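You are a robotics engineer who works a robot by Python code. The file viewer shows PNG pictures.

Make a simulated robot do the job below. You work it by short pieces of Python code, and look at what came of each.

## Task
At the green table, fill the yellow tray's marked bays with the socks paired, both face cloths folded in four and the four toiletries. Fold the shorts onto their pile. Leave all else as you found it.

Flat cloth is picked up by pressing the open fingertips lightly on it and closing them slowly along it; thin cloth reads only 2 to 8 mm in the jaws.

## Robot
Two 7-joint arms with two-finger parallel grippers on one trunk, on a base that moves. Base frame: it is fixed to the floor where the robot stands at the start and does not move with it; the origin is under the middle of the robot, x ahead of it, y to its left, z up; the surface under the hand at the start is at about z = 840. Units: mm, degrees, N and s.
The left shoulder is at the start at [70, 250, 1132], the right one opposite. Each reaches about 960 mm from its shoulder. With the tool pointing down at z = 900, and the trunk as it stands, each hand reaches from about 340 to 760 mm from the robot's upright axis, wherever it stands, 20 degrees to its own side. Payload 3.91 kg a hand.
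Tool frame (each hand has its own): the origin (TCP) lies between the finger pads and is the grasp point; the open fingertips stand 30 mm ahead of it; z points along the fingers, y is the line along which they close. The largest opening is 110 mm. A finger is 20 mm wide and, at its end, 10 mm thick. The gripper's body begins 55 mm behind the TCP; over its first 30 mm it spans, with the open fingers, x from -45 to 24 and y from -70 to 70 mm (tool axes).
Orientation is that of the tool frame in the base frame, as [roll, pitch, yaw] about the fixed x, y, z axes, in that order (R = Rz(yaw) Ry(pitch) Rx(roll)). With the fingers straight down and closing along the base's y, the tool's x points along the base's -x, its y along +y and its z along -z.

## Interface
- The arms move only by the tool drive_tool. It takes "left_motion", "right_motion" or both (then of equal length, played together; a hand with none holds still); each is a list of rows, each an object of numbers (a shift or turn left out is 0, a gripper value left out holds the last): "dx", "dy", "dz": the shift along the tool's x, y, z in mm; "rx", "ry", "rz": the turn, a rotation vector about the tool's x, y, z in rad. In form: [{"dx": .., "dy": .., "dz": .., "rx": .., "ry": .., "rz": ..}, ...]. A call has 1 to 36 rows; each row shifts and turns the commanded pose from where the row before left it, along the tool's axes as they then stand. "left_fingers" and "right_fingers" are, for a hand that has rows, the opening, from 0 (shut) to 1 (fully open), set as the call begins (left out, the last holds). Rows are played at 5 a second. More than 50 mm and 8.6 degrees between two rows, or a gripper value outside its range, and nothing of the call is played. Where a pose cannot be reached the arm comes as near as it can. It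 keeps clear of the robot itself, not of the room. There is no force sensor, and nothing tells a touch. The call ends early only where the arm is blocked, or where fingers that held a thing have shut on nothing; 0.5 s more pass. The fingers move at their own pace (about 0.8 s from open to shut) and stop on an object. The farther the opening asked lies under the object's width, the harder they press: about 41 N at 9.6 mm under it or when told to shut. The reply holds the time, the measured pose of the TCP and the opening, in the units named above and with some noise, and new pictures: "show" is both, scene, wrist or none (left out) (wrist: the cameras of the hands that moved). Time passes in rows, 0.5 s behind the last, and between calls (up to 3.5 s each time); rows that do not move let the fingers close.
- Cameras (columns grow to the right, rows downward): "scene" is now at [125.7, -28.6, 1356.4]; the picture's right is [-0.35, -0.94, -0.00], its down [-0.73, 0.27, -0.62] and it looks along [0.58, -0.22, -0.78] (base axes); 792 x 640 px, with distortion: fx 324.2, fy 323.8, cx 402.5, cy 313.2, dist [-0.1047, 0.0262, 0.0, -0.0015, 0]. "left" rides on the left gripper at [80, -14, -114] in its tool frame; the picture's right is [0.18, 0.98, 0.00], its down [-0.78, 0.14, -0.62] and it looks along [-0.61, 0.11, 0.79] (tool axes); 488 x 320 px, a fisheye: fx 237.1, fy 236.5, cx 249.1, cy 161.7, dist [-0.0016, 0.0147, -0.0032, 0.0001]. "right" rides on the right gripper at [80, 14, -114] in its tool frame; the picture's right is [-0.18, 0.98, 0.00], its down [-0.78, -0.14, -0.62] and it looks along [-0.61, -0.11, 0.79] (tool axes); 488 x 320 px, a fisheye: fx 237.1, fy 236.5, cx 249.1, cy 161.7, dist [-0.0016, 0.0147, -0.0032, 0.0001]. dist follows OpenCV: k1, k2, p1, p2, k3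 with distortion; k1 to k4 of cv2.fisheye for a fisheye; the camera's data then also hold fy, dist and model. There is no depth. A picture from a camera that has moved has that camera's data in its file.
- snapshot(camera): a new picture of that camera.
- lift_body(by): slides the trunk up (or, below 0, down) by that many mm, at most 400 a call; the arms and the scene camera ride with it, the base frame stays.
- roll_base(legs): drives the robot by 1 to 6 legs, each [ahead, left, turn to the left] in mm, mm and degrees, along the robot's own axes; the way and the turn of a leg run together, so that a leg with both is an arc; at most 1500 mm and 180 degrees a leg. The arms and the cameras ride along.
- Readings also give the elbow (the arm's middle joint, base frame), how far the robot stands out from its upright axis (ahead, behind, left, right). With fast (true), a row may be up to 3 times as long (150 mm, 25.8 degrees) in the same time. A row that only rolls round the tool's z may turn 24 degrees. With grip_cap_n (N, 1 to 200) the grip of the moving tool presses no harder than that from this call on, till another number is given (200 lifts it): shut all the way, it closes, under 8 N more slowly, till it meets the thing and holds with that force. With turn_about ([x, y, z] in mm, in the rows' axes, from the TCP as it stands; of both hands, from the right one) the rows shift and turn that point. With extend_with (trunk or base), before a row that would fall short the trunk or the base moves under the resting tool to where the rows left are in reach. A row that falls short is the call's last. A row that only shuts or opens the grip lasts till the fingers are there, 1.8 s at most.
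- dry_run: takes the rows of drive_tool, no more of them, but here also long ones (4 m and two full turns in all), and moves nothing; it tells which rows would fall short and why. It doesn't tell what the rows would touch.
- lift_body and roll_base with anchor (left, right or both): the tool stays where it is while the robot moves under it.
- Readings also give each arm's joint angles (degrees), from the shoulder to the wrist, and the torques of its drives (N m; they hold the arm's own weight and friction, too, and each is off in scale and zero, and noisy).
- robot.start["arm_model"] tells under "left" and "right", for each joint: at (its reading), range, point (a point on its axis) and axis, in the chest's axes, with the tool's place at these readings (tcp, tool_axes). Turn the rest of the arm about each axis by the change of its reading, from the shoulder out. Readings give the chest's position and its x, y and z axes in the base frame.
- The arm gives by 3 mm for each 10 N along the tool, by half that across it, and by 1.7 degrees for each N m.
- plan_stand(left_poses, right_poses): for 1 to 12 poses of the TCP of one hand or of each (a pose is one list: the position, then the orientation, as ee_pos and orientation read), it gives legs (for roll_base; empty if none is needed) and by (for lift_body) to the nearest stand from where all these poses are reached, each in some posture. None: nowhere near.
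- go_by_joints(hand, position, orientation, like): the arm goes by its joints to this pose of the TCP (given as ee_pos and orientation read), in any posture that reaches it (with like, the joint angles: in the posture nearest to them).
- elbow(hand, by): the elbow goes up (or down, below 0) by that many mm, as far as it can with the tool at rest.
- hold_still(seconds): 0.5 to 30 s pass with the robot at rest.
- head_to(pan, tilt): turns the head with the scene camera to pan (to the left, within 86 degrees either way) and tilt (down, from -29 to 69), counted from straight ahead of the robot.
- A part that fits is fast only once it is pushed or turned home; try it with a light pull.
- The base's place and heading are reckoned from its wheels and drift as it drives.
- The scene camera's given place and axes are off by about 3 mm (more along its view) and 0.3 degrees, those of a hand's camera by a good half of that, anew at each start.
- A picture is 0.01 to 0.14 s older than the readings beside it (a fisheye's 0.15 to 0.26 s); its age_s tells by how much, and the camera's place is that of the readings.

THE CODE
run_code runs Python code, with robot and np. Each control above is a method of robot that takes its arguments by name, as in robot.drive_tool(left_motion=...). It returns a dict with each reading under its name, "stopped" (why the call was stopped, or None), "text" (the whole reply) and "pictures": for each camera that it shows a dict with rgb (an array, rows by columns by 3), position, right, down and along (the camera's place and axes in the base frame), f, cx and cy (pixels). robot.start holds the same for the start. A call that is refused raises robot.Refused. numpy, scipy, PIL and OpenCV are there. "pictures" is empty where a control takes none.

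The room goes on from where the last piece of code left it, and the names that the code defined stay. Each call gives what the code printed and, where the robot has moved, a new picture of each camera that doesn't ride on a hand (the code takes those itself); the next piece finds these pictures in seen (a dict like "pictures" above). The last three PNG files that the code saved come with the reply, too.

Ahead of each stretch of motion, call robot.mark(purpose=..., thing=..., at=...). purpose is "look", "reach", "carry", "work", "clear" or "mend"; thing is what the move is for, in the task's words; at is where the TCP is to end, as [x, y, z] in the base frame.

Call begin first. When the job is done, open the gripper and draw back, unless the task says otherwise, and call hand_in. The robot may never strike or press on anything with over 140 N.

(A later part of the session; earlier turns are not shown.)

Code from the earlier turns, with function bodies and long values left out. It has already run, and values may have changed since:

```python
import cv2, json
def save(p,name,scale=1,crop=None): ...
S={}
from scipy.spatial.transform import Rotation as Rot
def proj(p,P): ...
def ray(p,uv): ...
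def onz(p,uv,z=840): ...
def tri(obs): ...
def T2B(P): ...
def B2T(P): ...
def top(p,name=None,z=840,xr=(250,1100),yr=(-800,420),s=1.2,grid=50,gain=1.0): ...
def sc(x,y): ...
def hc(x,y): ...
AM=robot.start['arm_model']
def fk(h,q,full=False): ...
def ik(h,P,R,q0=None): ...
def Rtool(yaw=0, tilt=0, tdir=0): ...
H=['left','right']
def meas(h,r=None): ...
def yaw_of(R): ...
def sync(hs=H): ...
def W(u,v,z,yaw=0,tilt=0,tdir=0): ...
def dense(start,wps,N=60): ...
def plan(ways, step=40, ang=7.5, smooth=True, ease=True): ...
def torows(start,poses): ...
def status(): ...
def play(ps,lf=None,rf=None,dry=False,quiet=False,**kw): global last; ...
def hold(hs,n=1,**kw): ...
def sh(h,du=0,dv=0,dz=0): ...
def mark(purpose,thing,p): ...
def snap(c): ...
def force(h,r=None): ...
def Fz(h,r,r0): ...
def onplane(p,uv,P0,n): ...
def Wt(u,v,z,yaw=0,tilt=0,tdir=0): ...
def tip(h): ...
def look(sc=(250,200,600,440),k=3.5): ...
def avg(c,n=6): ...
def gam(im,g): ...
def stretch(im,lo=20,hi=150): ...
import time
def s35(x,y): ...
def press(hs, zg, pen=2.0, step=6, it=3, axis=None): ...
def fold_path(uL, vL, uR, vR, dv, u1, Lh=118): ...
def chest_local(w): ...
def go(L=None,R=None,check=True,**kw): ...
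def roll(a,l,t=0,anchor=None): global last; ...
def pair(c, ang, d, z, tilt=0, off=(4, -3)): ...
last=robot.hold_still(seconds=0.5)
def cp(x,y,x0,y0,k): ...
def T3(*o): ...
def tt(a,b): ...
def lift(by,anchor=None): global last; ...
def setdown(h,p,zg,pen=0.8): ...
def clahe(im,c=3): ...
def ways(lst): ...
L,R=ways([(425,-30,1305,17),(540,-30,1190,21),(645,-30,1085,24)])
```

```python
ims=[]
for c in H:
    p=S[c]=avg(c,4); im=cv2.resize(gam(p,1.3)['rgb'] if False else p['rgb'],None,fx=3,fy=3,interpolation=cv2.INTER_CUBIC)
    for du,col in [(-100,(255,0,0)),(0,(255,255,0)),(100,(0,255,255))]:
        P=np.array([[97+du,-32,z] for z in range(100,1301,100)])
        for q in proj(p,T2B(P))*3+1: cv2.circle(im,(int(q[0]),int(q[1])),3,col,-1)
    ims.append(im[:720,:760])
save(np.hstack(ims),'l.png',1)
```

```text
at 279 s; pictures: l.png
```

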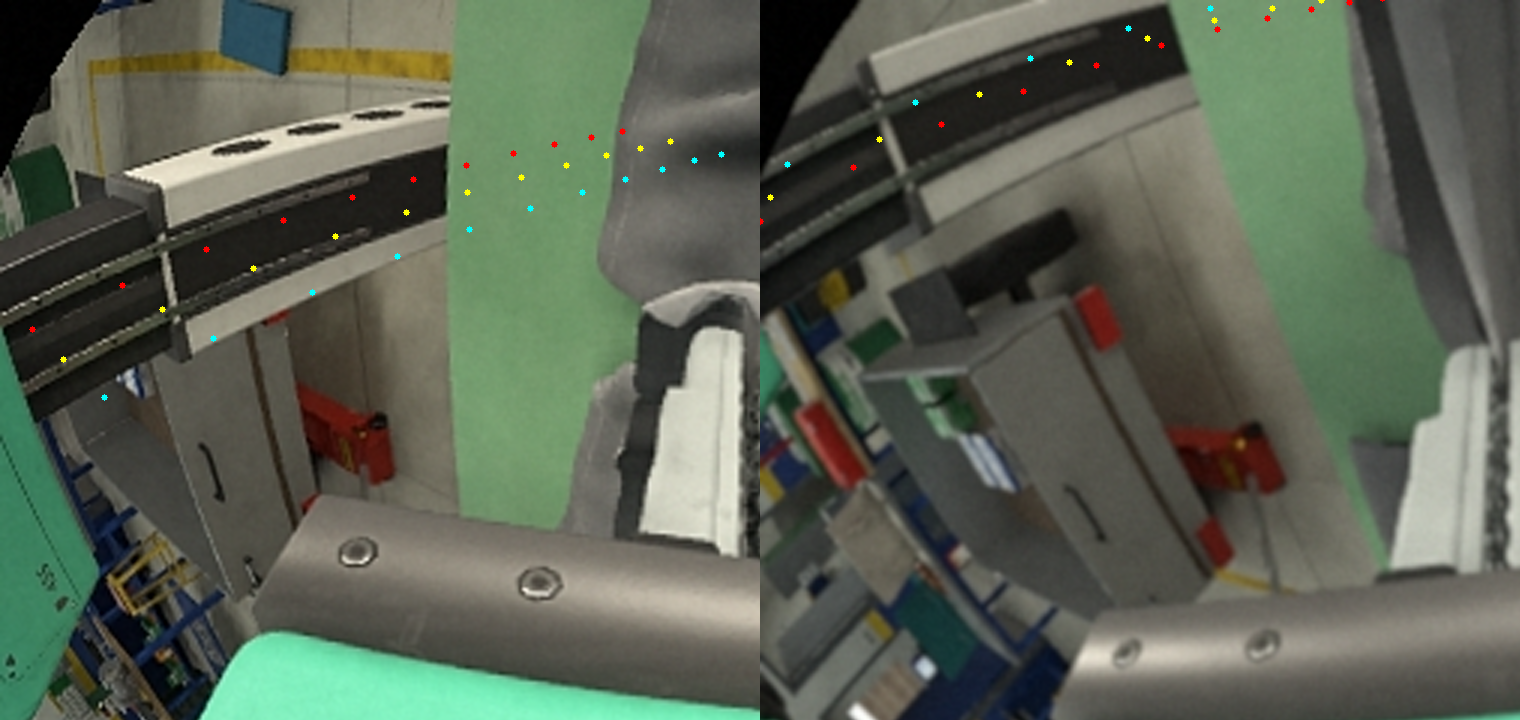

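```python
def loc(w,base,cz):
    Rc=Rot.from_euler('z',base[2],degrees=True).as_matrix(); c=np.array([base[0],base[1],cz])+Rc@np.array([6,-0.5,0])
    return Rc.T@(w[0]-c),Rc.T@w[1]
def feas(h,poses,base,cz,q0=None,verbose=False):
    q=np.array(last[h+'_joint angles'] if q0 is None else q0,float); worst=0; marg=1e9; rg=np.array(AM[h]['range'])
    for w in poses:
        q,e=ik(h,*loc(w,base,cz),q); worst=max(worst,e); m=np.minimum(q-rg[:,0],rg[:,1]-q); m[3]=min(q[3]-12,rg[3,1]-q[3]+5); marg=min(marg,m.min())
        if verbose:
            pts=fk(h,q,True)[2]; Rc=Rot.from_euler('z',base[2],degrees=True).as_matrix()
            print(h,w[0].round(),q.round(),round(e,1),'elbow',(Rc@pts[3]+[base[0],base[1],cz]).round())
    return worst,marg,q
res=[]
import itertools
t0=time.time()
for bu,bv,th in itertools.product([190,220],[-110,-30,40],[-20,0,20]):
    for cz in [1180]:
        base=(bu,bv,th)
        l,r=pair((890,-30),-90,326,846,-20)
        a=[feas('left',[l],base,cz),feas('right',[r],base,cz)]
        out=[]
        for far in H:
            near=[h for h in H if h!=far][0]; o=[]
            for h,u,u2 in ((far,880,830),(near,485,435)):
                P=[Wt(u,-10,842,0),Wt((u+u2)/2,-60,1000,0),Wt(u2,-130,1150,0,10,-90),Wt(u2,0,990,0,20,-90),Wt(u2,140,850,0,30,-90)]
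                e,m,_=feas(h,P,base,cz); o+= [round(e),round(m)]
            out.append((far,o))
        print(base,cz,[(round(x[0]),round(x[1])) for x in a],out)
print(time.time()-t0)
```

```text
(190, -110, -20) 1180 [(0, 24), (43, 3)] [('left', [0, 19, 158, 3]), ('right', [207, 3, 147, 3])]
(190, -110, 0) 1180 [(0, 19), (0, 20)] [('left', [0, 20, 83, 3]), ('right', [97, 3, 80, 3])]
(190, -110, 20) 1180 [(25, -6), (0, 25)] [('left', [0, 6, 7, 3]), ('right', [0, 5, 16, 5])]
(190, -30, -20) 1180 [(0, 24), (27, 1)] [('left', [0, 20, 105, 3]), ('right', [155, 3, 113, 3])]
(190, -30, 0) 1180 [(0, 20), (0, 20)] [('left', [0, 21, 30, 3]), ('right', [45, 3, 54, 3])]
(190, -30, 20) 1180 [(31, 2), (0, 25)] [('left', [29, 3, 58, 3]), ('right', [0, 4, 0, 3])]
(190, 40, -20) 1180 [(0, 25), (22, -6)] [('left', [0, 20, 60, 3]), ('right', [111, 3, 101, 3])]
(190, 40, 0) 1180 [(0, 20), (0, 20)] [('left', [0, 15, 33, 3]), ('right', [1, 3, 54, 3])]
(190, 40, 20) 1180 [(44, 3), (0, 24)] [('left', [68, 3, 98, 3]), ('right', [0, 3, 0, 3])]
(220, -110, -20) 1180 [(0, 25), (23, 3)] [('left', [0, 18, 158, 3]), ('right', [199, 3, 168, 3])]
(220, -110, 0) 1180 [(0, 21), (0, 22)] [('left', [0, 20, 89, 3]), ('right', [88, 3, 100, 3])]
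(220, -110, 20) 1180 [(4, -6), (0, 27)] [('left', [0, 10, 15, 3]), ('right', [0, 6, 37, 3])]
(220, -30, -20) 1180 [(0, 26), (6, 2)] [('left', [0, 19, 108, 3]), ('right', [145, 3, 125, 3])]
(220, -30, 0) 1180 [(0, 21), (0, 22)] [('left', [0, 21, 38, 3]), ('right', [35, 3, 71, 3])]
(220, -30, 20) 1180 [(10, 2), (0, 26)] [('left', [15, 3, 69, 3]), ('right', [0, 3, 18, 3])]
(220, 40, -20) 1180 [(0, 26), (1, -5)] [('left', [0, 21, 64, 3]), ('right', [100, 3, 114, 3])]
(220, 40, 0) 1180 [(0, 21), (0, 21)] [('left', [0, 18, 50, 3]), ('right', [0, 5, 72, 3])]
(220, 40, 20) 1180 [(24, 3), (0, 25)] [('left', [55, 3, 114, 3]), ('right', [0, 3, 15, 3])]
16.63145351409912
at 279 s; pictures: none, as the robot has not moved
```

```python
mark('work','shorts: lay them flat for folding',[890,-30,880])
roll(92,0,0,anchor='both'); lift(-180,anchor='both'); status()
L,R=ways([(745,-30,1000,24),(835,-30,915,22)]); go(L,R,step=28)
look((230,170,590,410),3.5)
```

```text
base [190.1 -35.2] 0.1 None
chest z 1187.5 None
left pos [ 660.3  131.5 1114.4] yaw -89.5 z-axis [-0.41 -0.01 -0.91] err [0. 0. 0.] grip 3.3 q [100, 41, -87, 107, 123, -105, -18] elbow [ 570.  464. 1243.]
right pos [ 655.4 -193.8 1114.5] yaw -90.4 z-axis [-0.4   0.01 -0.91] err [0. 0. 0.] grip 2.8 q [100, 41, -87, 108, -57, 104, -17] elbow [ 572. -529. 1245.]
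left pos [848.6 132.2 942.8] yaw -90.1 z-axis [-0.37  0.   -0.93] err [ 0.4  0.7 -0. ] grip 3.3 q [89, 24, -98, 67, 107, -98, -48] elbow [ 631.  364. 1176.]
right pos [ 844.  -192.3  942.7] yaw -90.0 z-axis [-0.38 -0.   -0.93] err [-0.2 -0.8 -0.1] grip 2.8 q [87, 25, -95, 69, -75, 99, -46] elbow [ 632. -432. 1166.]
at 287 s; pictures: scene, l.png, s.png
```

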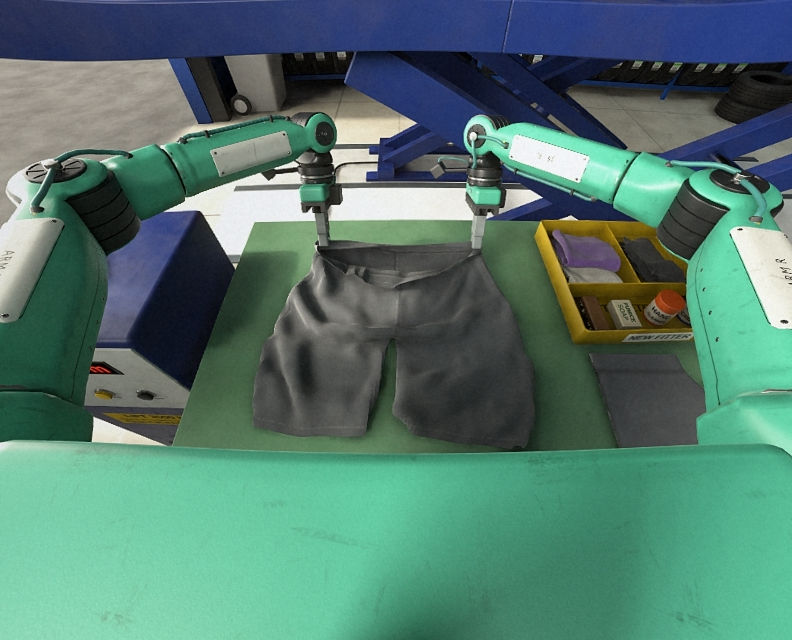

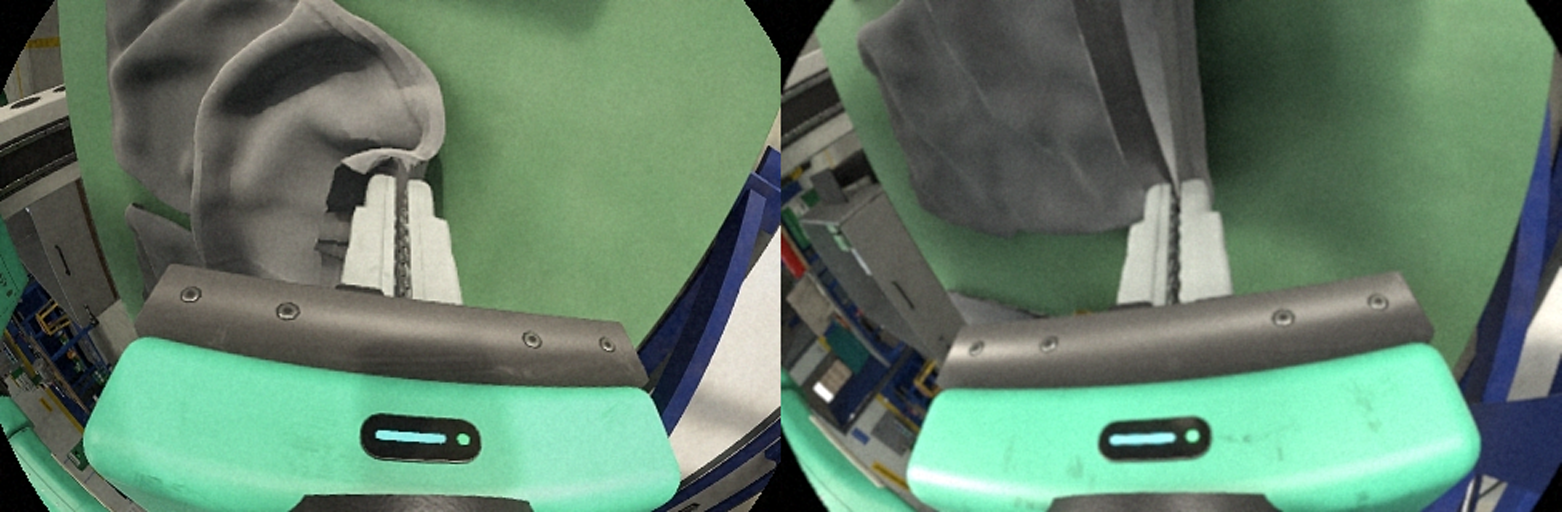

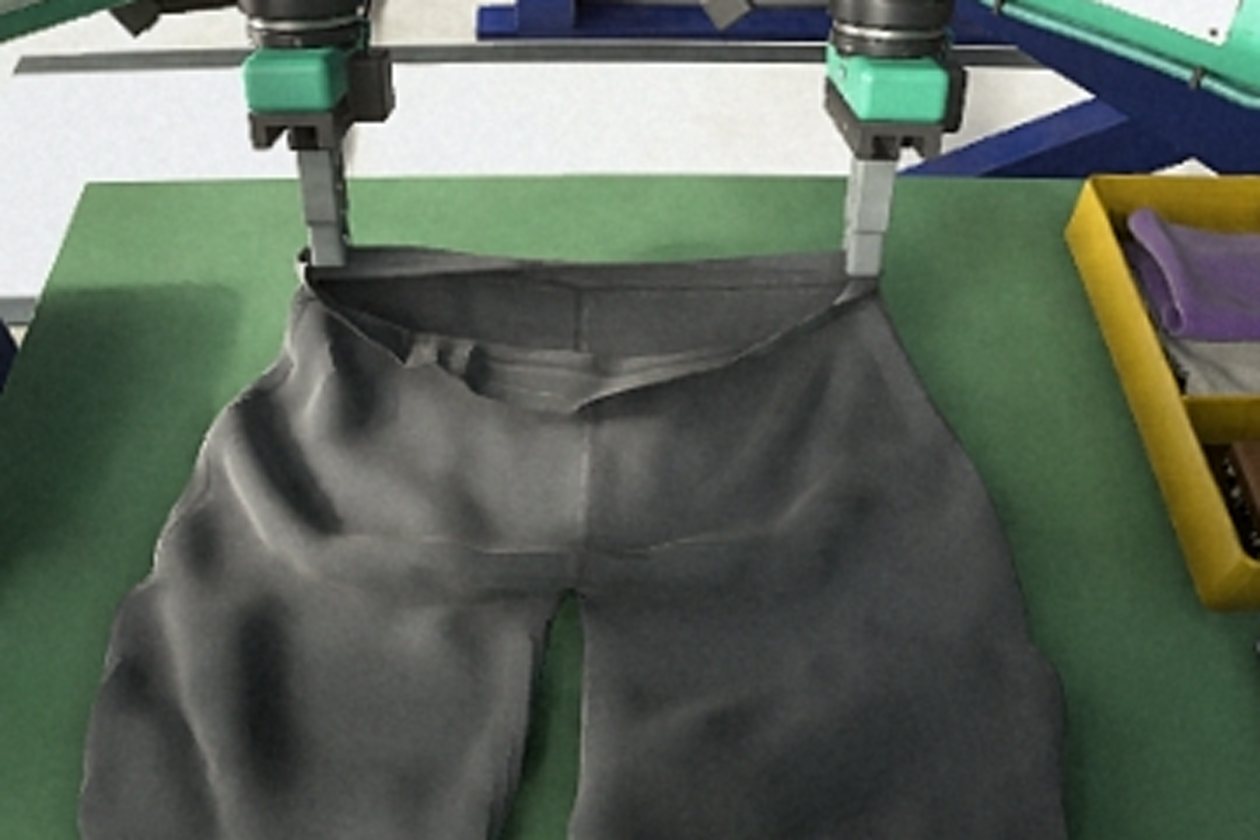

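```python
L,R=ways([(872,-30,878,20),(893,-30,850,18)]); go(L,R,step=18)
S['scene']=avg('scene',6)
top(S['scene'],'t.png',z=845,xr=(420,1000),yr=(-380,340),s=1.8,gain=1.4)
for c in H: S[c]=avg(c,3)
save(np.hstack([S['left']['rgb'],S['right']['rgb']]),'l.png',1.6)
```

```text
left pos [904.8 132.2 879. ] yaw -89.9 z-axis [-0.32  0.   -0.95] err [0.5 0.7 0.5] grip 3.3 q [83, 16, -98, 50, 101, -94, -58] elbow [ 645.  313. 1139.]
right pos [ 900.2 -192.6  879.1] yaw -90.2 z-axis [-0.31  0.   -0.95] err [-0.1 -1.1  0.6] grip 2.9 q [83, 18, -96, 52, -80, 94, -56] elbow [ 645. -383. 1135.]
at 289 s; pictures: scene, t.png, l.png
```

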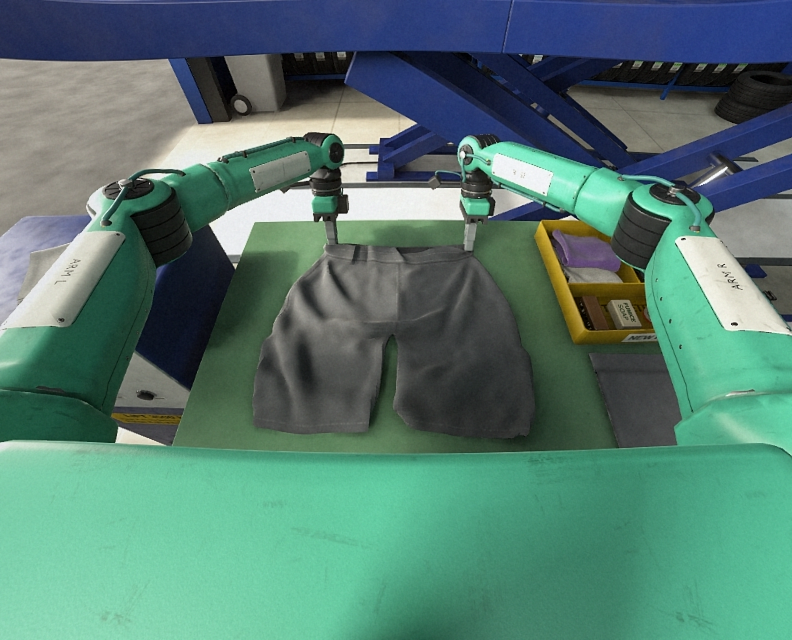

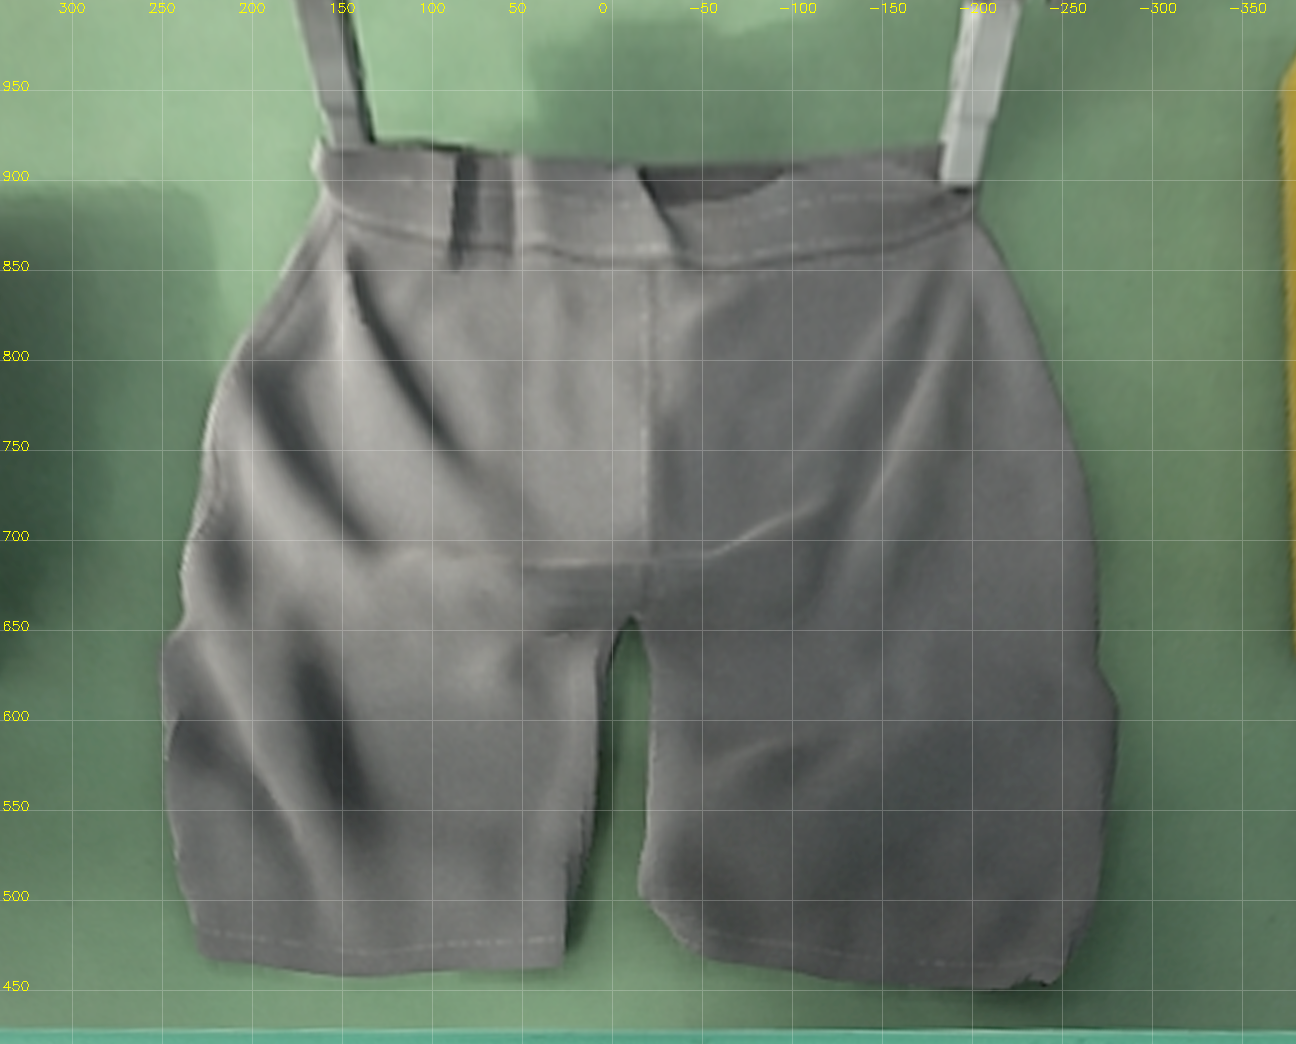

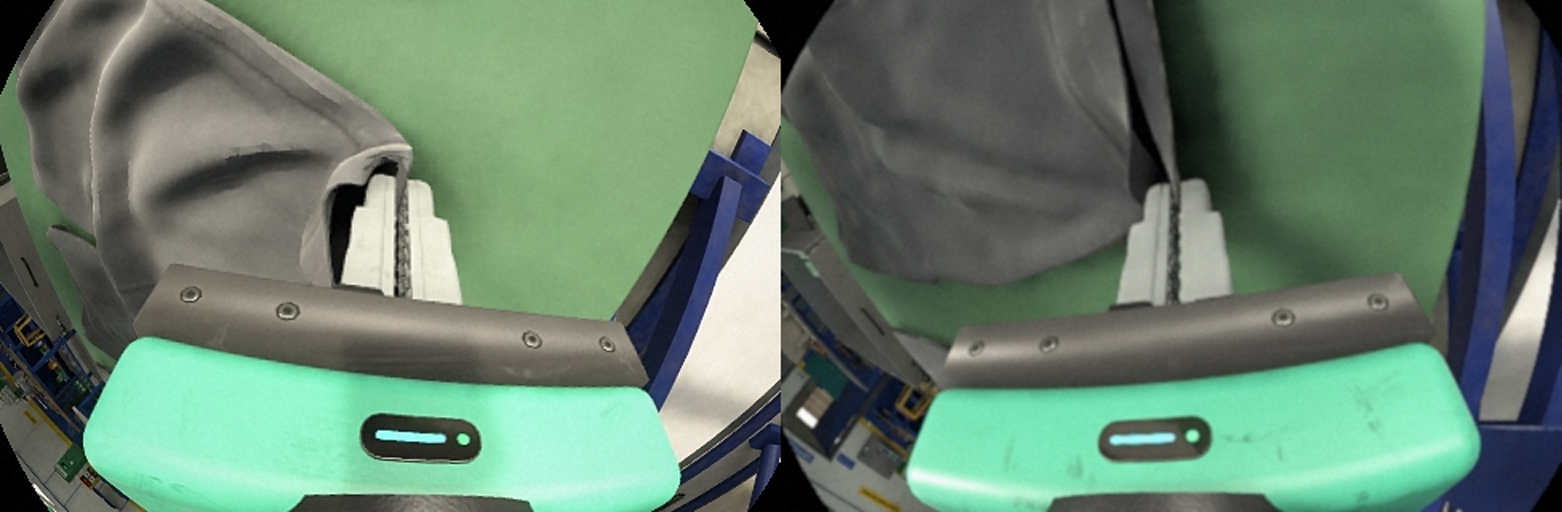

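```python
t0=time.time()
qn={'left':[100,41,-87,107,123,-105,60],'right':[100,41,-87,108,-57,104,60]}
qs={h:ik(h,*loc(Wt(700,(100 if h=='left' else -170),900,0),(190,-35,0),1187),robot.start[h+'_joint angles'])[0] for h in H}
print({h:qs[h].round() for h in H})
out=[]
for base in [(190,-35,0),(190,-35,12),(190,-35,24),(160,-70,24),(190,-35,-12),(170,40,-10),(170,40,0)]:
  for vs in [-60,-130,-200]:
    for far in H:
        near=[h for h in H if h!=far][0]; o=[]
        for h,u in ((far,888),(near,515)):
            P=[Wt(u,-10,842,0),Wt(u,(-10+vs)/2,1000,0),Wt(u,vs,1130,0,0,-90),Wt(u,vs+140,990,0,12,-90),Wt(u,vs+270,850,0,25,-90)]
            e,m,_=feas(h,P,base,1187,qs[h]); o+= [round(e),round(m)]
        if o[0]+o[2]<25: print(base,vs,far,o)
print(time.time()-t0)
```

```text
{'left': array([ 87.,  39., -97., 113.,  84., -83.,  75.]), 'right': array([  99.,   36., -111.,  113.,  -90.,   72., -105.])}
(190, -35, 0) -130 left [0, 14, 3, 3]
(190, -35, 0) -200 left [8, 3, 0, 7]
(190, -35, 0) -200 right [20, 3, 2, 8]
(190, -35, 12) -60 left [0, 3, 0, 3]
(190, -35, 12) -130 right [4, 3, 0, 12]
(190, -35, 12) -200 right [0, 18, 0, 3]
(190, -35, 24) -60 right [0, 6, 0, 12]
(190, -35, 24) -130 right [0, 17, 0, 3]
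(160, -70, 24) -130 right [0, 9, 0, 8]
(160, -70, 24) -200 right [0, 16, 4, 3]
(190, -35, -12) -200 left [0, 14, 9, 3]
(170, 40, -10) -130 left [0, 14, 0, 3]
(170, 40, -10) -200 left [12, 3, 0, 9]
(170, 40, 0) -60 left [0, 10, 0, 3]
(170, 40, 0) -130 left [20, 3, 0, 9]
(170, 40, 0) -200 right [0, 5, 0, 5]
15.481911420822144
at 289 s; pictures: none, as the robot has not moved
```

```python
for y in (0,-180):
    P=[Wt(700,-120,960,(-90+y)/2),Wt(515,0,842,y),Wt(515,-80,1000,y),Wt(515,-160,1130,y),Wt(515,-20,990,y,12,-90),Wt(515,110,850,y,20,-90)]
    feas('right',P,(190,-35,0),1187,verbose=True)
P=[Wt(885,-20,842,0),Wt(885,-80,1000,0,5,-90),Wt(885,-160,1130,0,8,-90),Wt(885,-20,990,0,15,-90),Wt(885,110,850,0,25,-90)]
feas('left',P,(190,-35,0),1187,verbose=True)
mark('clear','shorts',[915,-30,940])
hold(H,2,lf=16,rf=16,quiet=True)
L,R=ways([(908,-30,862,15),(915,-30,910,8)]); go(L,R,step=22)
S['scene']=avg('scene',6)
top(S['scene'],'t.png',z=845,xr=(420,1000),yr=(-380,340),s=1.8,gain=1.4)
for c in H: S[c]=avg(c,3)
save(np.hstack([S['left']['rgb'],S['right']['rgb']]),'l.png',1.6)
```

```text
right [ 700. -120.  990.] [ 90.  32. -91. 111. -90.  89. -56.] 0.0 elbow [ 605. -479. 1188.]
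right [515.   0. 872.] [  80.   11. -103.  124. -107.   83.  -65.] 0.0 elbow [ 645. -340. 1113.]
right [ 515.  -80. 1030.] [ 94.  24. -87. 136. -84.  91. -68.] 0.0 elbow [ 628. -430. 1214.]
right [ 515. -160. 1160.] [105.  39. -71. 136. -62. 100. -78.] 0.0 elbow [ 568. -518. 1277.]
right [ 515.  -14. 1019.] [ 96.   7. -92. 124. -80.  96. -64.] 0.0 elbow [ 653. -314. 1232.]
right [515. 120. 878.] [  84.  -16. -106.   95.  -89.   95.  -67.] 0.0 elbow [ 632. -152. 1147.]
right [ 700. -120.  990.] [ 90.  32. -91. 111. -90.  89.  34.] 0.0 elbow [ 605. -479. 1187.]
right [515.   0. 872.] [  69.   13.  -95.  124. -112.   93.  111.] 0.0 elbow [ 626. -351. 1049.]
right [ 515.  -80. 1030.] [ 83.  23. -78. 136. -87. 101. 113.] 0.0 elbow [ 630. -422. 1148.]
right [ 515. -160. 1160.] [ 95.  35. -61. 136. -63. 108. 107.] 0.0 elbow [ 591. -499. 1227.]
right [ 515.  -14. 1019.] [ 87.   7. -85. 124. -84. 106. 117.] 0.0 elbow [ 655. -313. 1172.]
right [515. 120. 878.] [  78.  -15. -101.   95.  -95.  102.  112.] 0.0 elbow [ 629. -162. 1105.]
left [885. -20. 872.] [ 83.   9. -99.  63.  89. -78.  54.] 0.0 elbow [ 651.  263. 1138.]
left [ 885.  -77. 1030.] [ 93.   5. -91.  61.  96. -87.  56.] 0.0 elbow [ 655.  235. 1211.]
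left [ 885. -156. 1160.] [102.  -8. -86.  43. 102. -95.  53.] 0.0 elbow [ 640.  145. 1275.]
left [ 885.  -12. 1019.] [ 89.  18. -87.  72.  98. -81.  53.] 0.0 elbow [ 642.  322. 1186.]
left [885. 123. 877.] [ 75.  34. -85.  74.  99. -67.  35.] 0.0 elbow [ 586.  425. 1099.]
left pos [921.7 133.3 938.8] yaw -90.0 z-axis [-0.14  0.01 -0.99] err [ 0.5  1.8 -0.9] grip 16.3 q [89, 21, -98, 59, 98, -89, -52] elbow [ 640.  341. 1179.]
right pos [ 917.  -191.6  939.2] yaw -89.9 z-axis [-0.14 -0.01 -0.99] err [-0.2 -0.1 -0.5] grip 15.9 q [88, 21, -96, 60, -84, 90, -51] elbow [ 641. -408. 1171.]
at 296 s; pictures: scene, t.png, l.png
```

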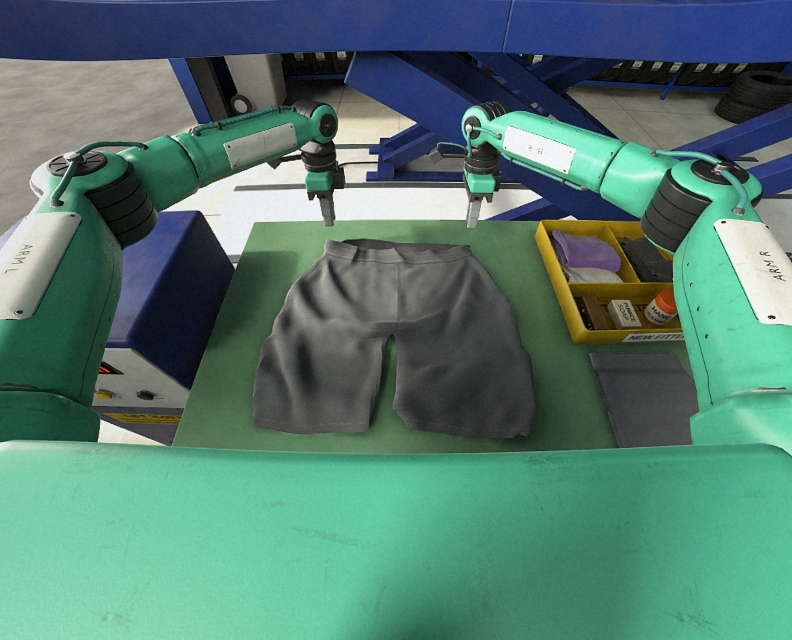

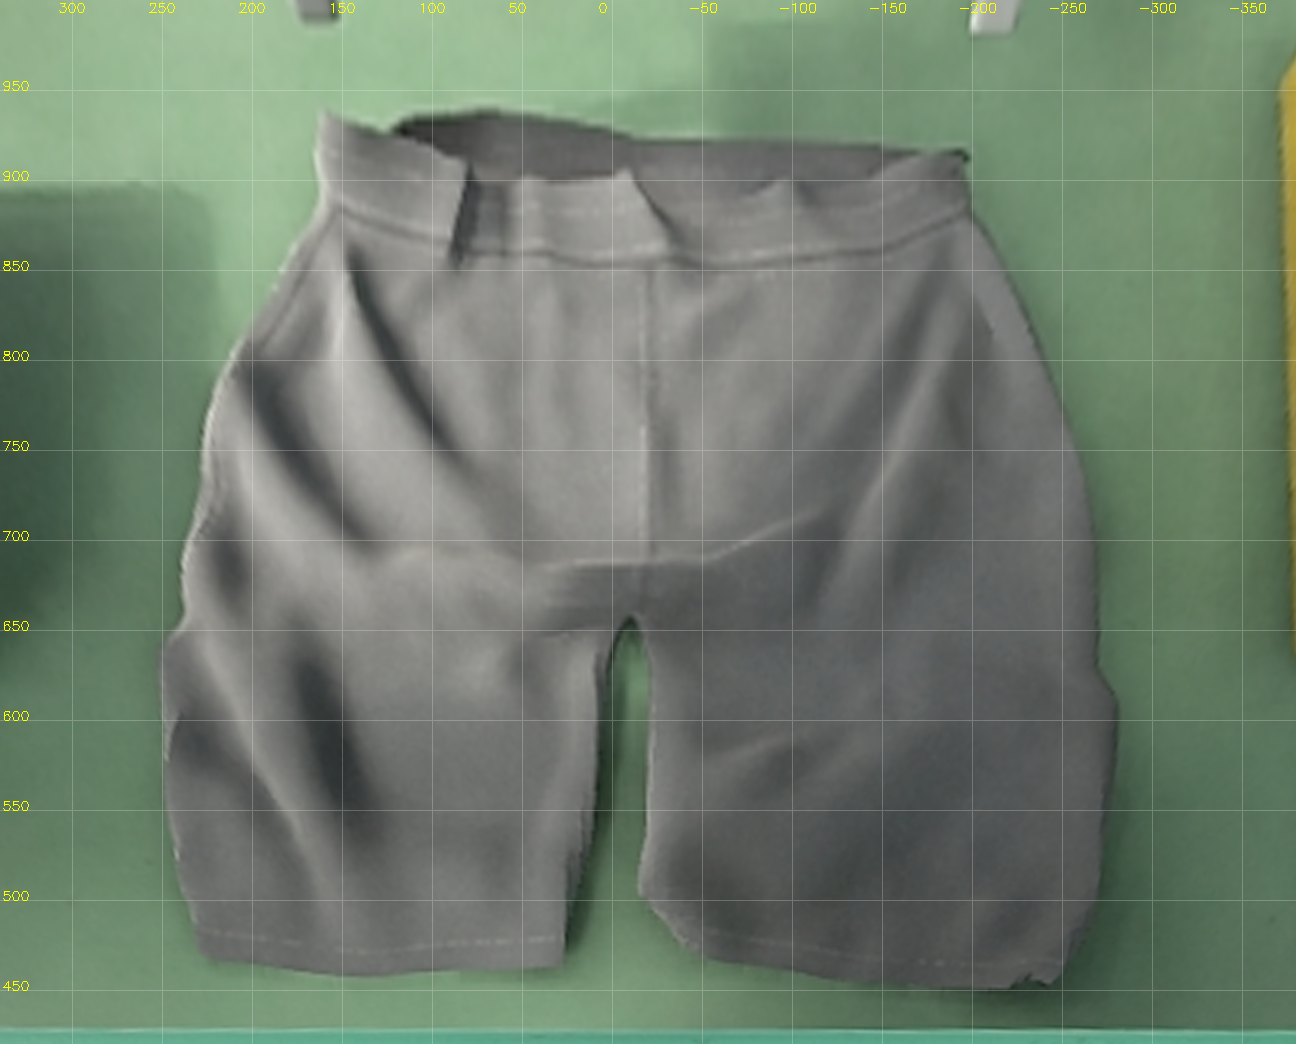

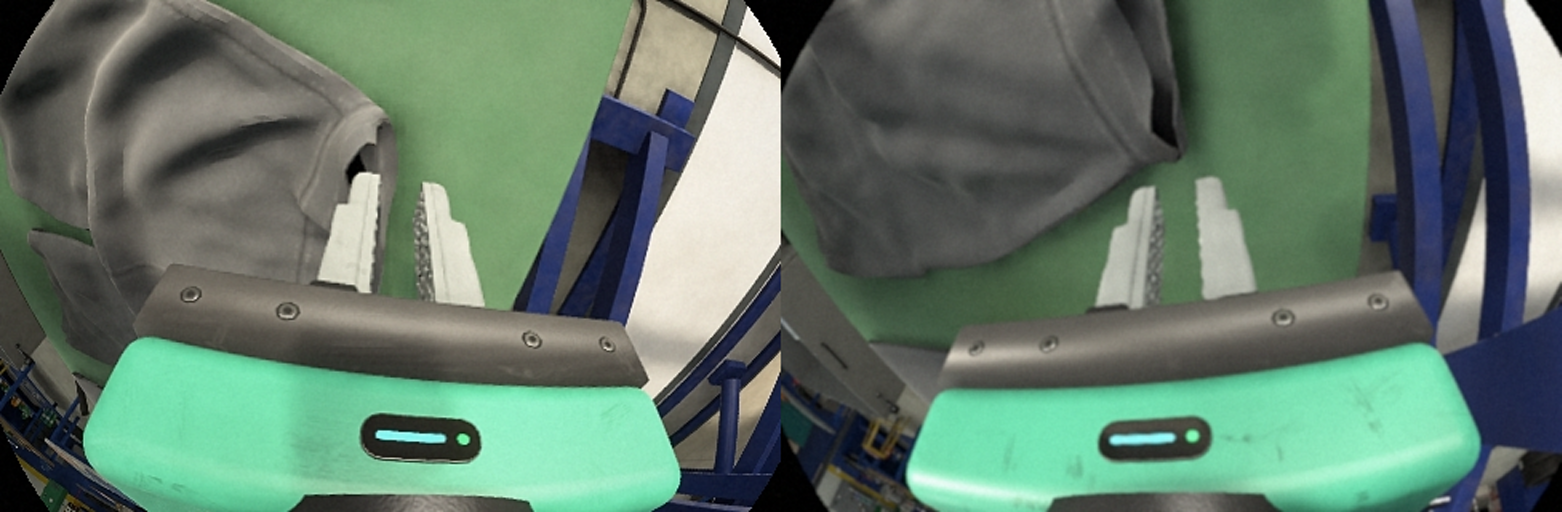

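```python
mark('reach','shorts: centre line, for the lengthwise fold',[858,-26,872])
L=[Wt(895,60,925,-50),Wt(858,-26,895,0)]
R=[Wt(700,-130,945,-45),Wt(510,-2,900,0)]
go(L,R,lf=58,rf=100,step=45,ang=8.4)
for c in H: S[c]=avg(c,4)
a=top(S['left'],z=845,xr=(760,960),yr=(-140,90),s=3.2,grid=20,gain=1.4)
b=top(S['right'],z=848,xr=(420,620),yr=(-115,115),s=3.2,grid=20,gain=1.6)
save(np.hstack([a,b]),'t.png')
save(np.hstack([S['left']['rgb'],S['right']['rgb']]),'l.png',1.6)
```

```text
left pos [858.1 -23.9 922.8] yaw -0.2 z-axis [ 0.  0. -1.] err [ 0.1  2.1 -2.2] grip 57.5 q [91, 12, -102, 72, 94, -79, 60] elbow [ 655.  280. 1188.]
right pos [508.8  -3.6 928.1] yaw 0.2 z-axis [ 0.   -0.01 -1.  ] err [-1.2 -1.6 -1.9] grip 100.0 q [87, 11, -100, 128, -99, 84, -63] elbow [ 657. -336. 1162.]
at 300 s; pictures: scene, t.png, l.png
```

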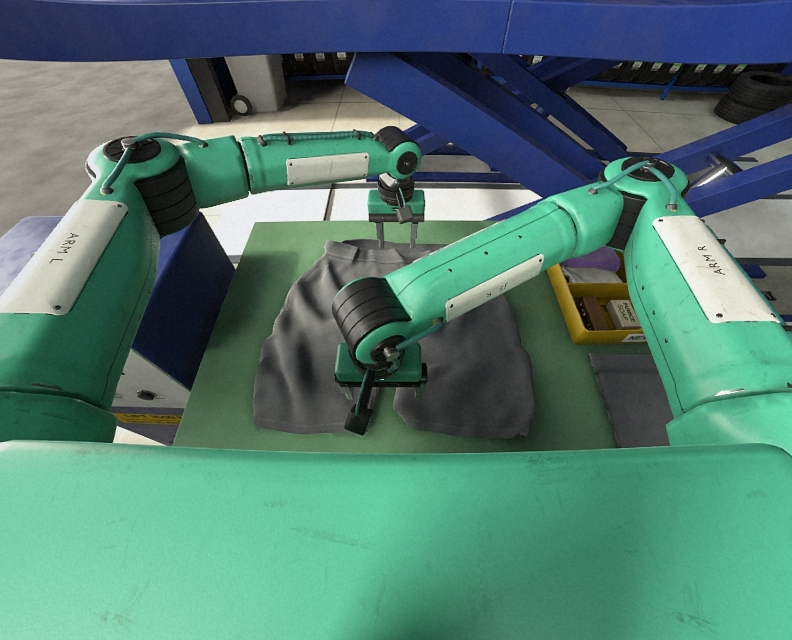

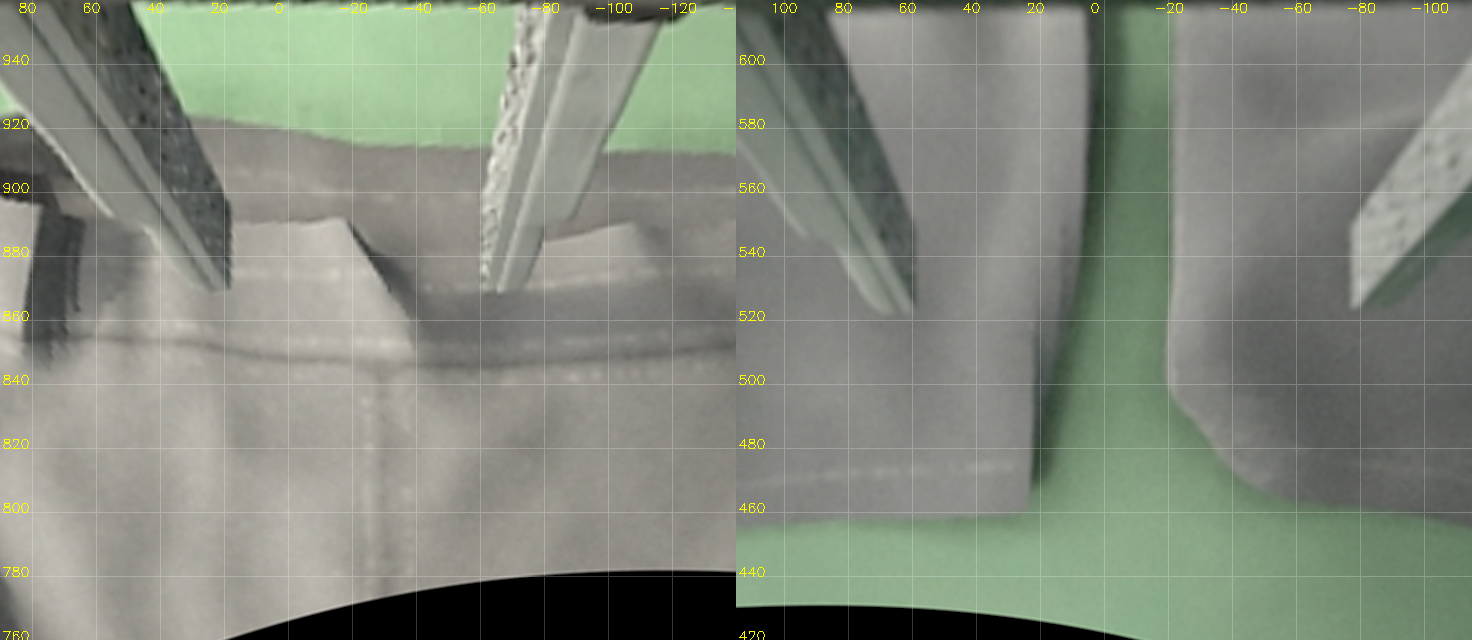

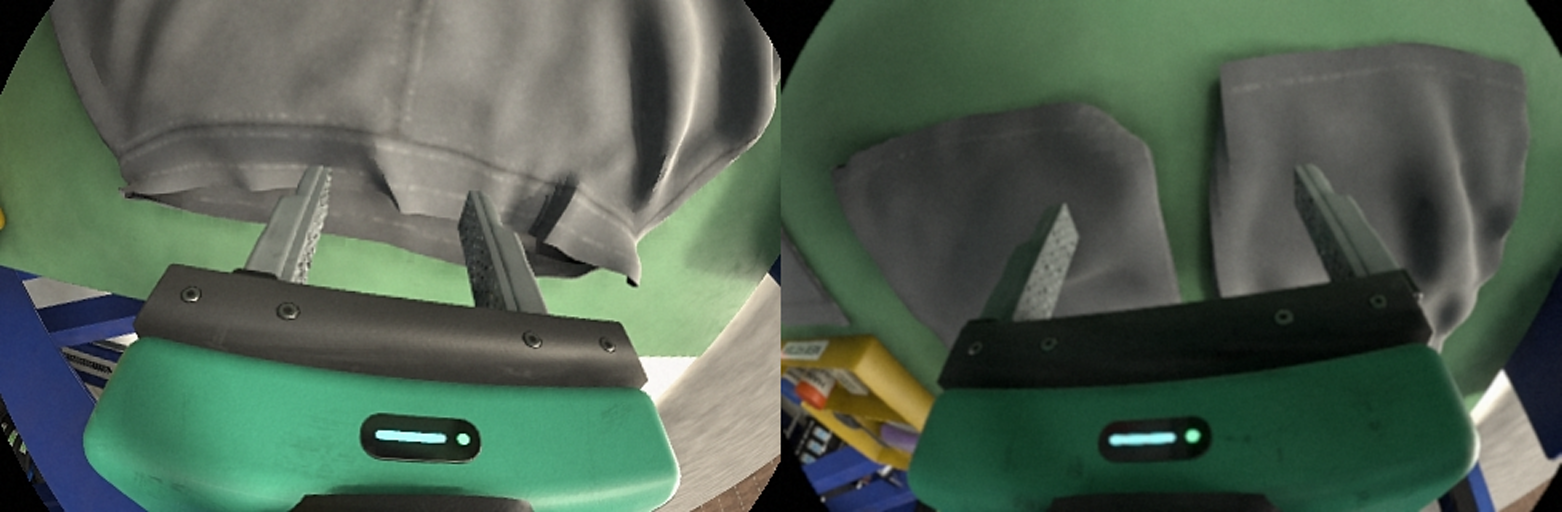

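```python
go([W(858,-29,884,0)],[W(509,1,886,0)],step=25,quiet=True)
press(H,{'left':871.5,'right':873},pen=2.4)
for c in H: S[c]=avg(c,2)
a=np.hstack([S['left']['rgb'],S['right']['rgb']])
hold(H,1,lf=0,rf=0,grip_cap_n=7.5)
for c in H: S[c]=avg(c,2)
save(np.vstack([a,np.hstack([S['left']['rgb'],S['right']['rgb']])]),'l.png',1.6)
```

```text
left z 870.2 defl 1.1 F 6.5
right z 873.0 defl 2.4 F 6.9
left pos [858.2 -26.4 870.5] yaw -0.4 z-axis [ 0.  0. -1.] err [ 0.2  2.6 -0.6] grip 9.3 q [87, 10, -105, 70, 92, -75, 59] elbow [ 656.  270. 1161.]
right pos [ 5.083e+02 -4.000e-01  8.726e+02] yaw 0.0 z-axis [-0. -0. -1.] err [-0.7 -1.4  0.2] grip 23.8 q [82, 10, -105, 125, -106, 81, -63] elbow [ 654. -333. 1129.]
at 308 s; pictures: scene, l.png
```

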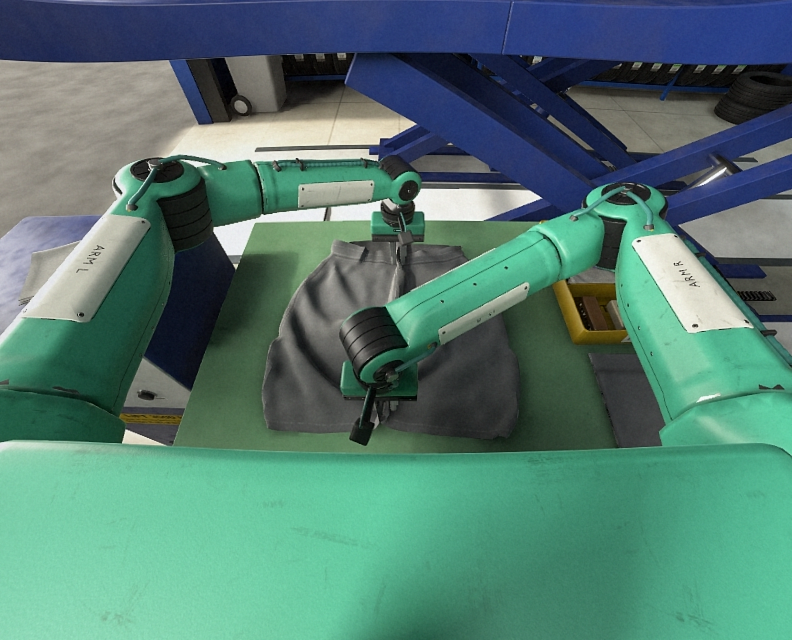

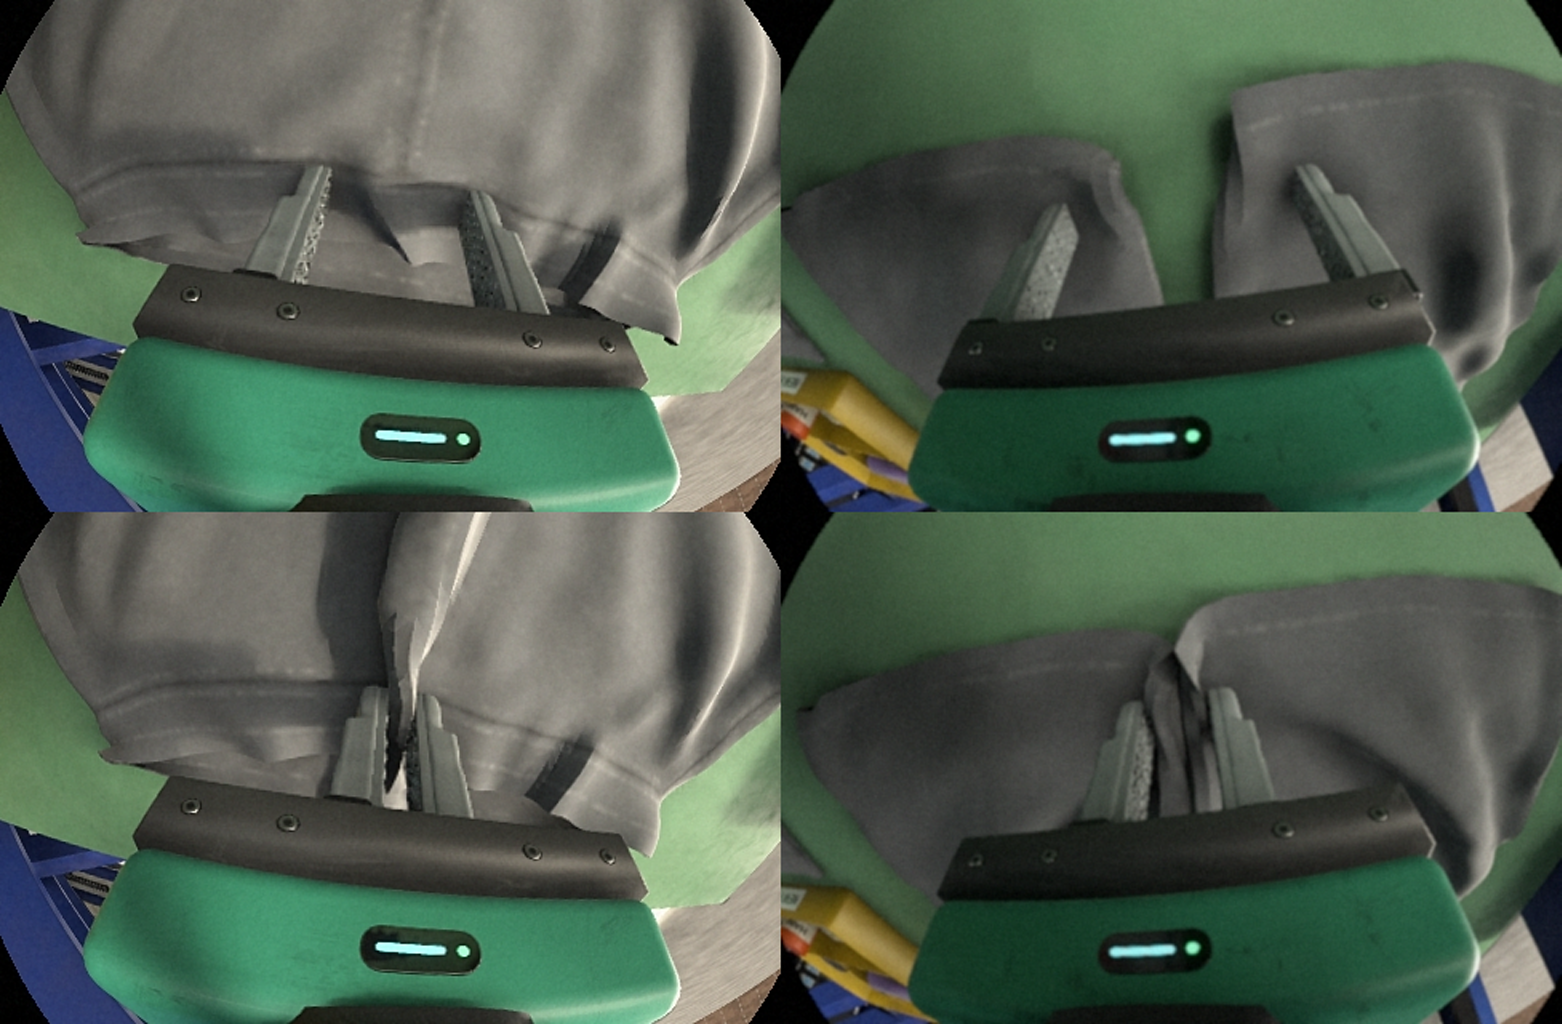

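```python
hold(H,2,lf=0,rf=0,grip_cap_n=30)
mark('work','shorts: fold lengthwise',[858,-165,1140])
go([sh('left',0,-8,55)],[sh('right',0,-10,55)],step=25)
for c in H: S[c]=avg(c,3)
save(gam(np.hstack([S['left']['rgb'],S['right']['rgb']]),1.3) if False else np.hstack([S['left']['rgb'],S['right']['rgb']]),'l.png',1.6)
S['scene']=avg('scene',4); save(S['scene'],'s.png',4,(240,200,560,450))
```

```text
left pos [858.3 -26.7 870.6] yaw -0.5 z-axis [ 0.  0. -1.] err [ 0.3  2.3 -0.5] grip 4.7 q [87, 10, -105, 70, 92, -75, 59] elbow [ 655.  270. 1160.]
right pos [ 5.083e+02 -4.000e-01  8.727e+02] yaw -0.1 z-axis [-0.   -0.01 -1.  ] err [-0.7 -1.4  0.3] grip 4.0 q [82, 10, -105, 125, -106, 81, -63] elbow [ 654. -333. 1129.]
left pos [858.  -34.7 924.8] yaw -0.4 z-axis [ 0.  0. -1.] err [ 0.   2.3 -1.3] grip 4.7 q [90, 10, -102, 71, 94, -79, 60] elbow [ 656.  270. 1186.]
right pos [508.8 -10.8 926. ] yaw 0.0 z-axis [-0.01 -0.01 -1.  ] err [-0.2 -1.8 -1.4] grip 3.9 q [87, 12, -100, 128, -99, 84, -63] elbow [ 655. -345. 1162.]
at 311 s; pictures: scene, l.png, s.png
```

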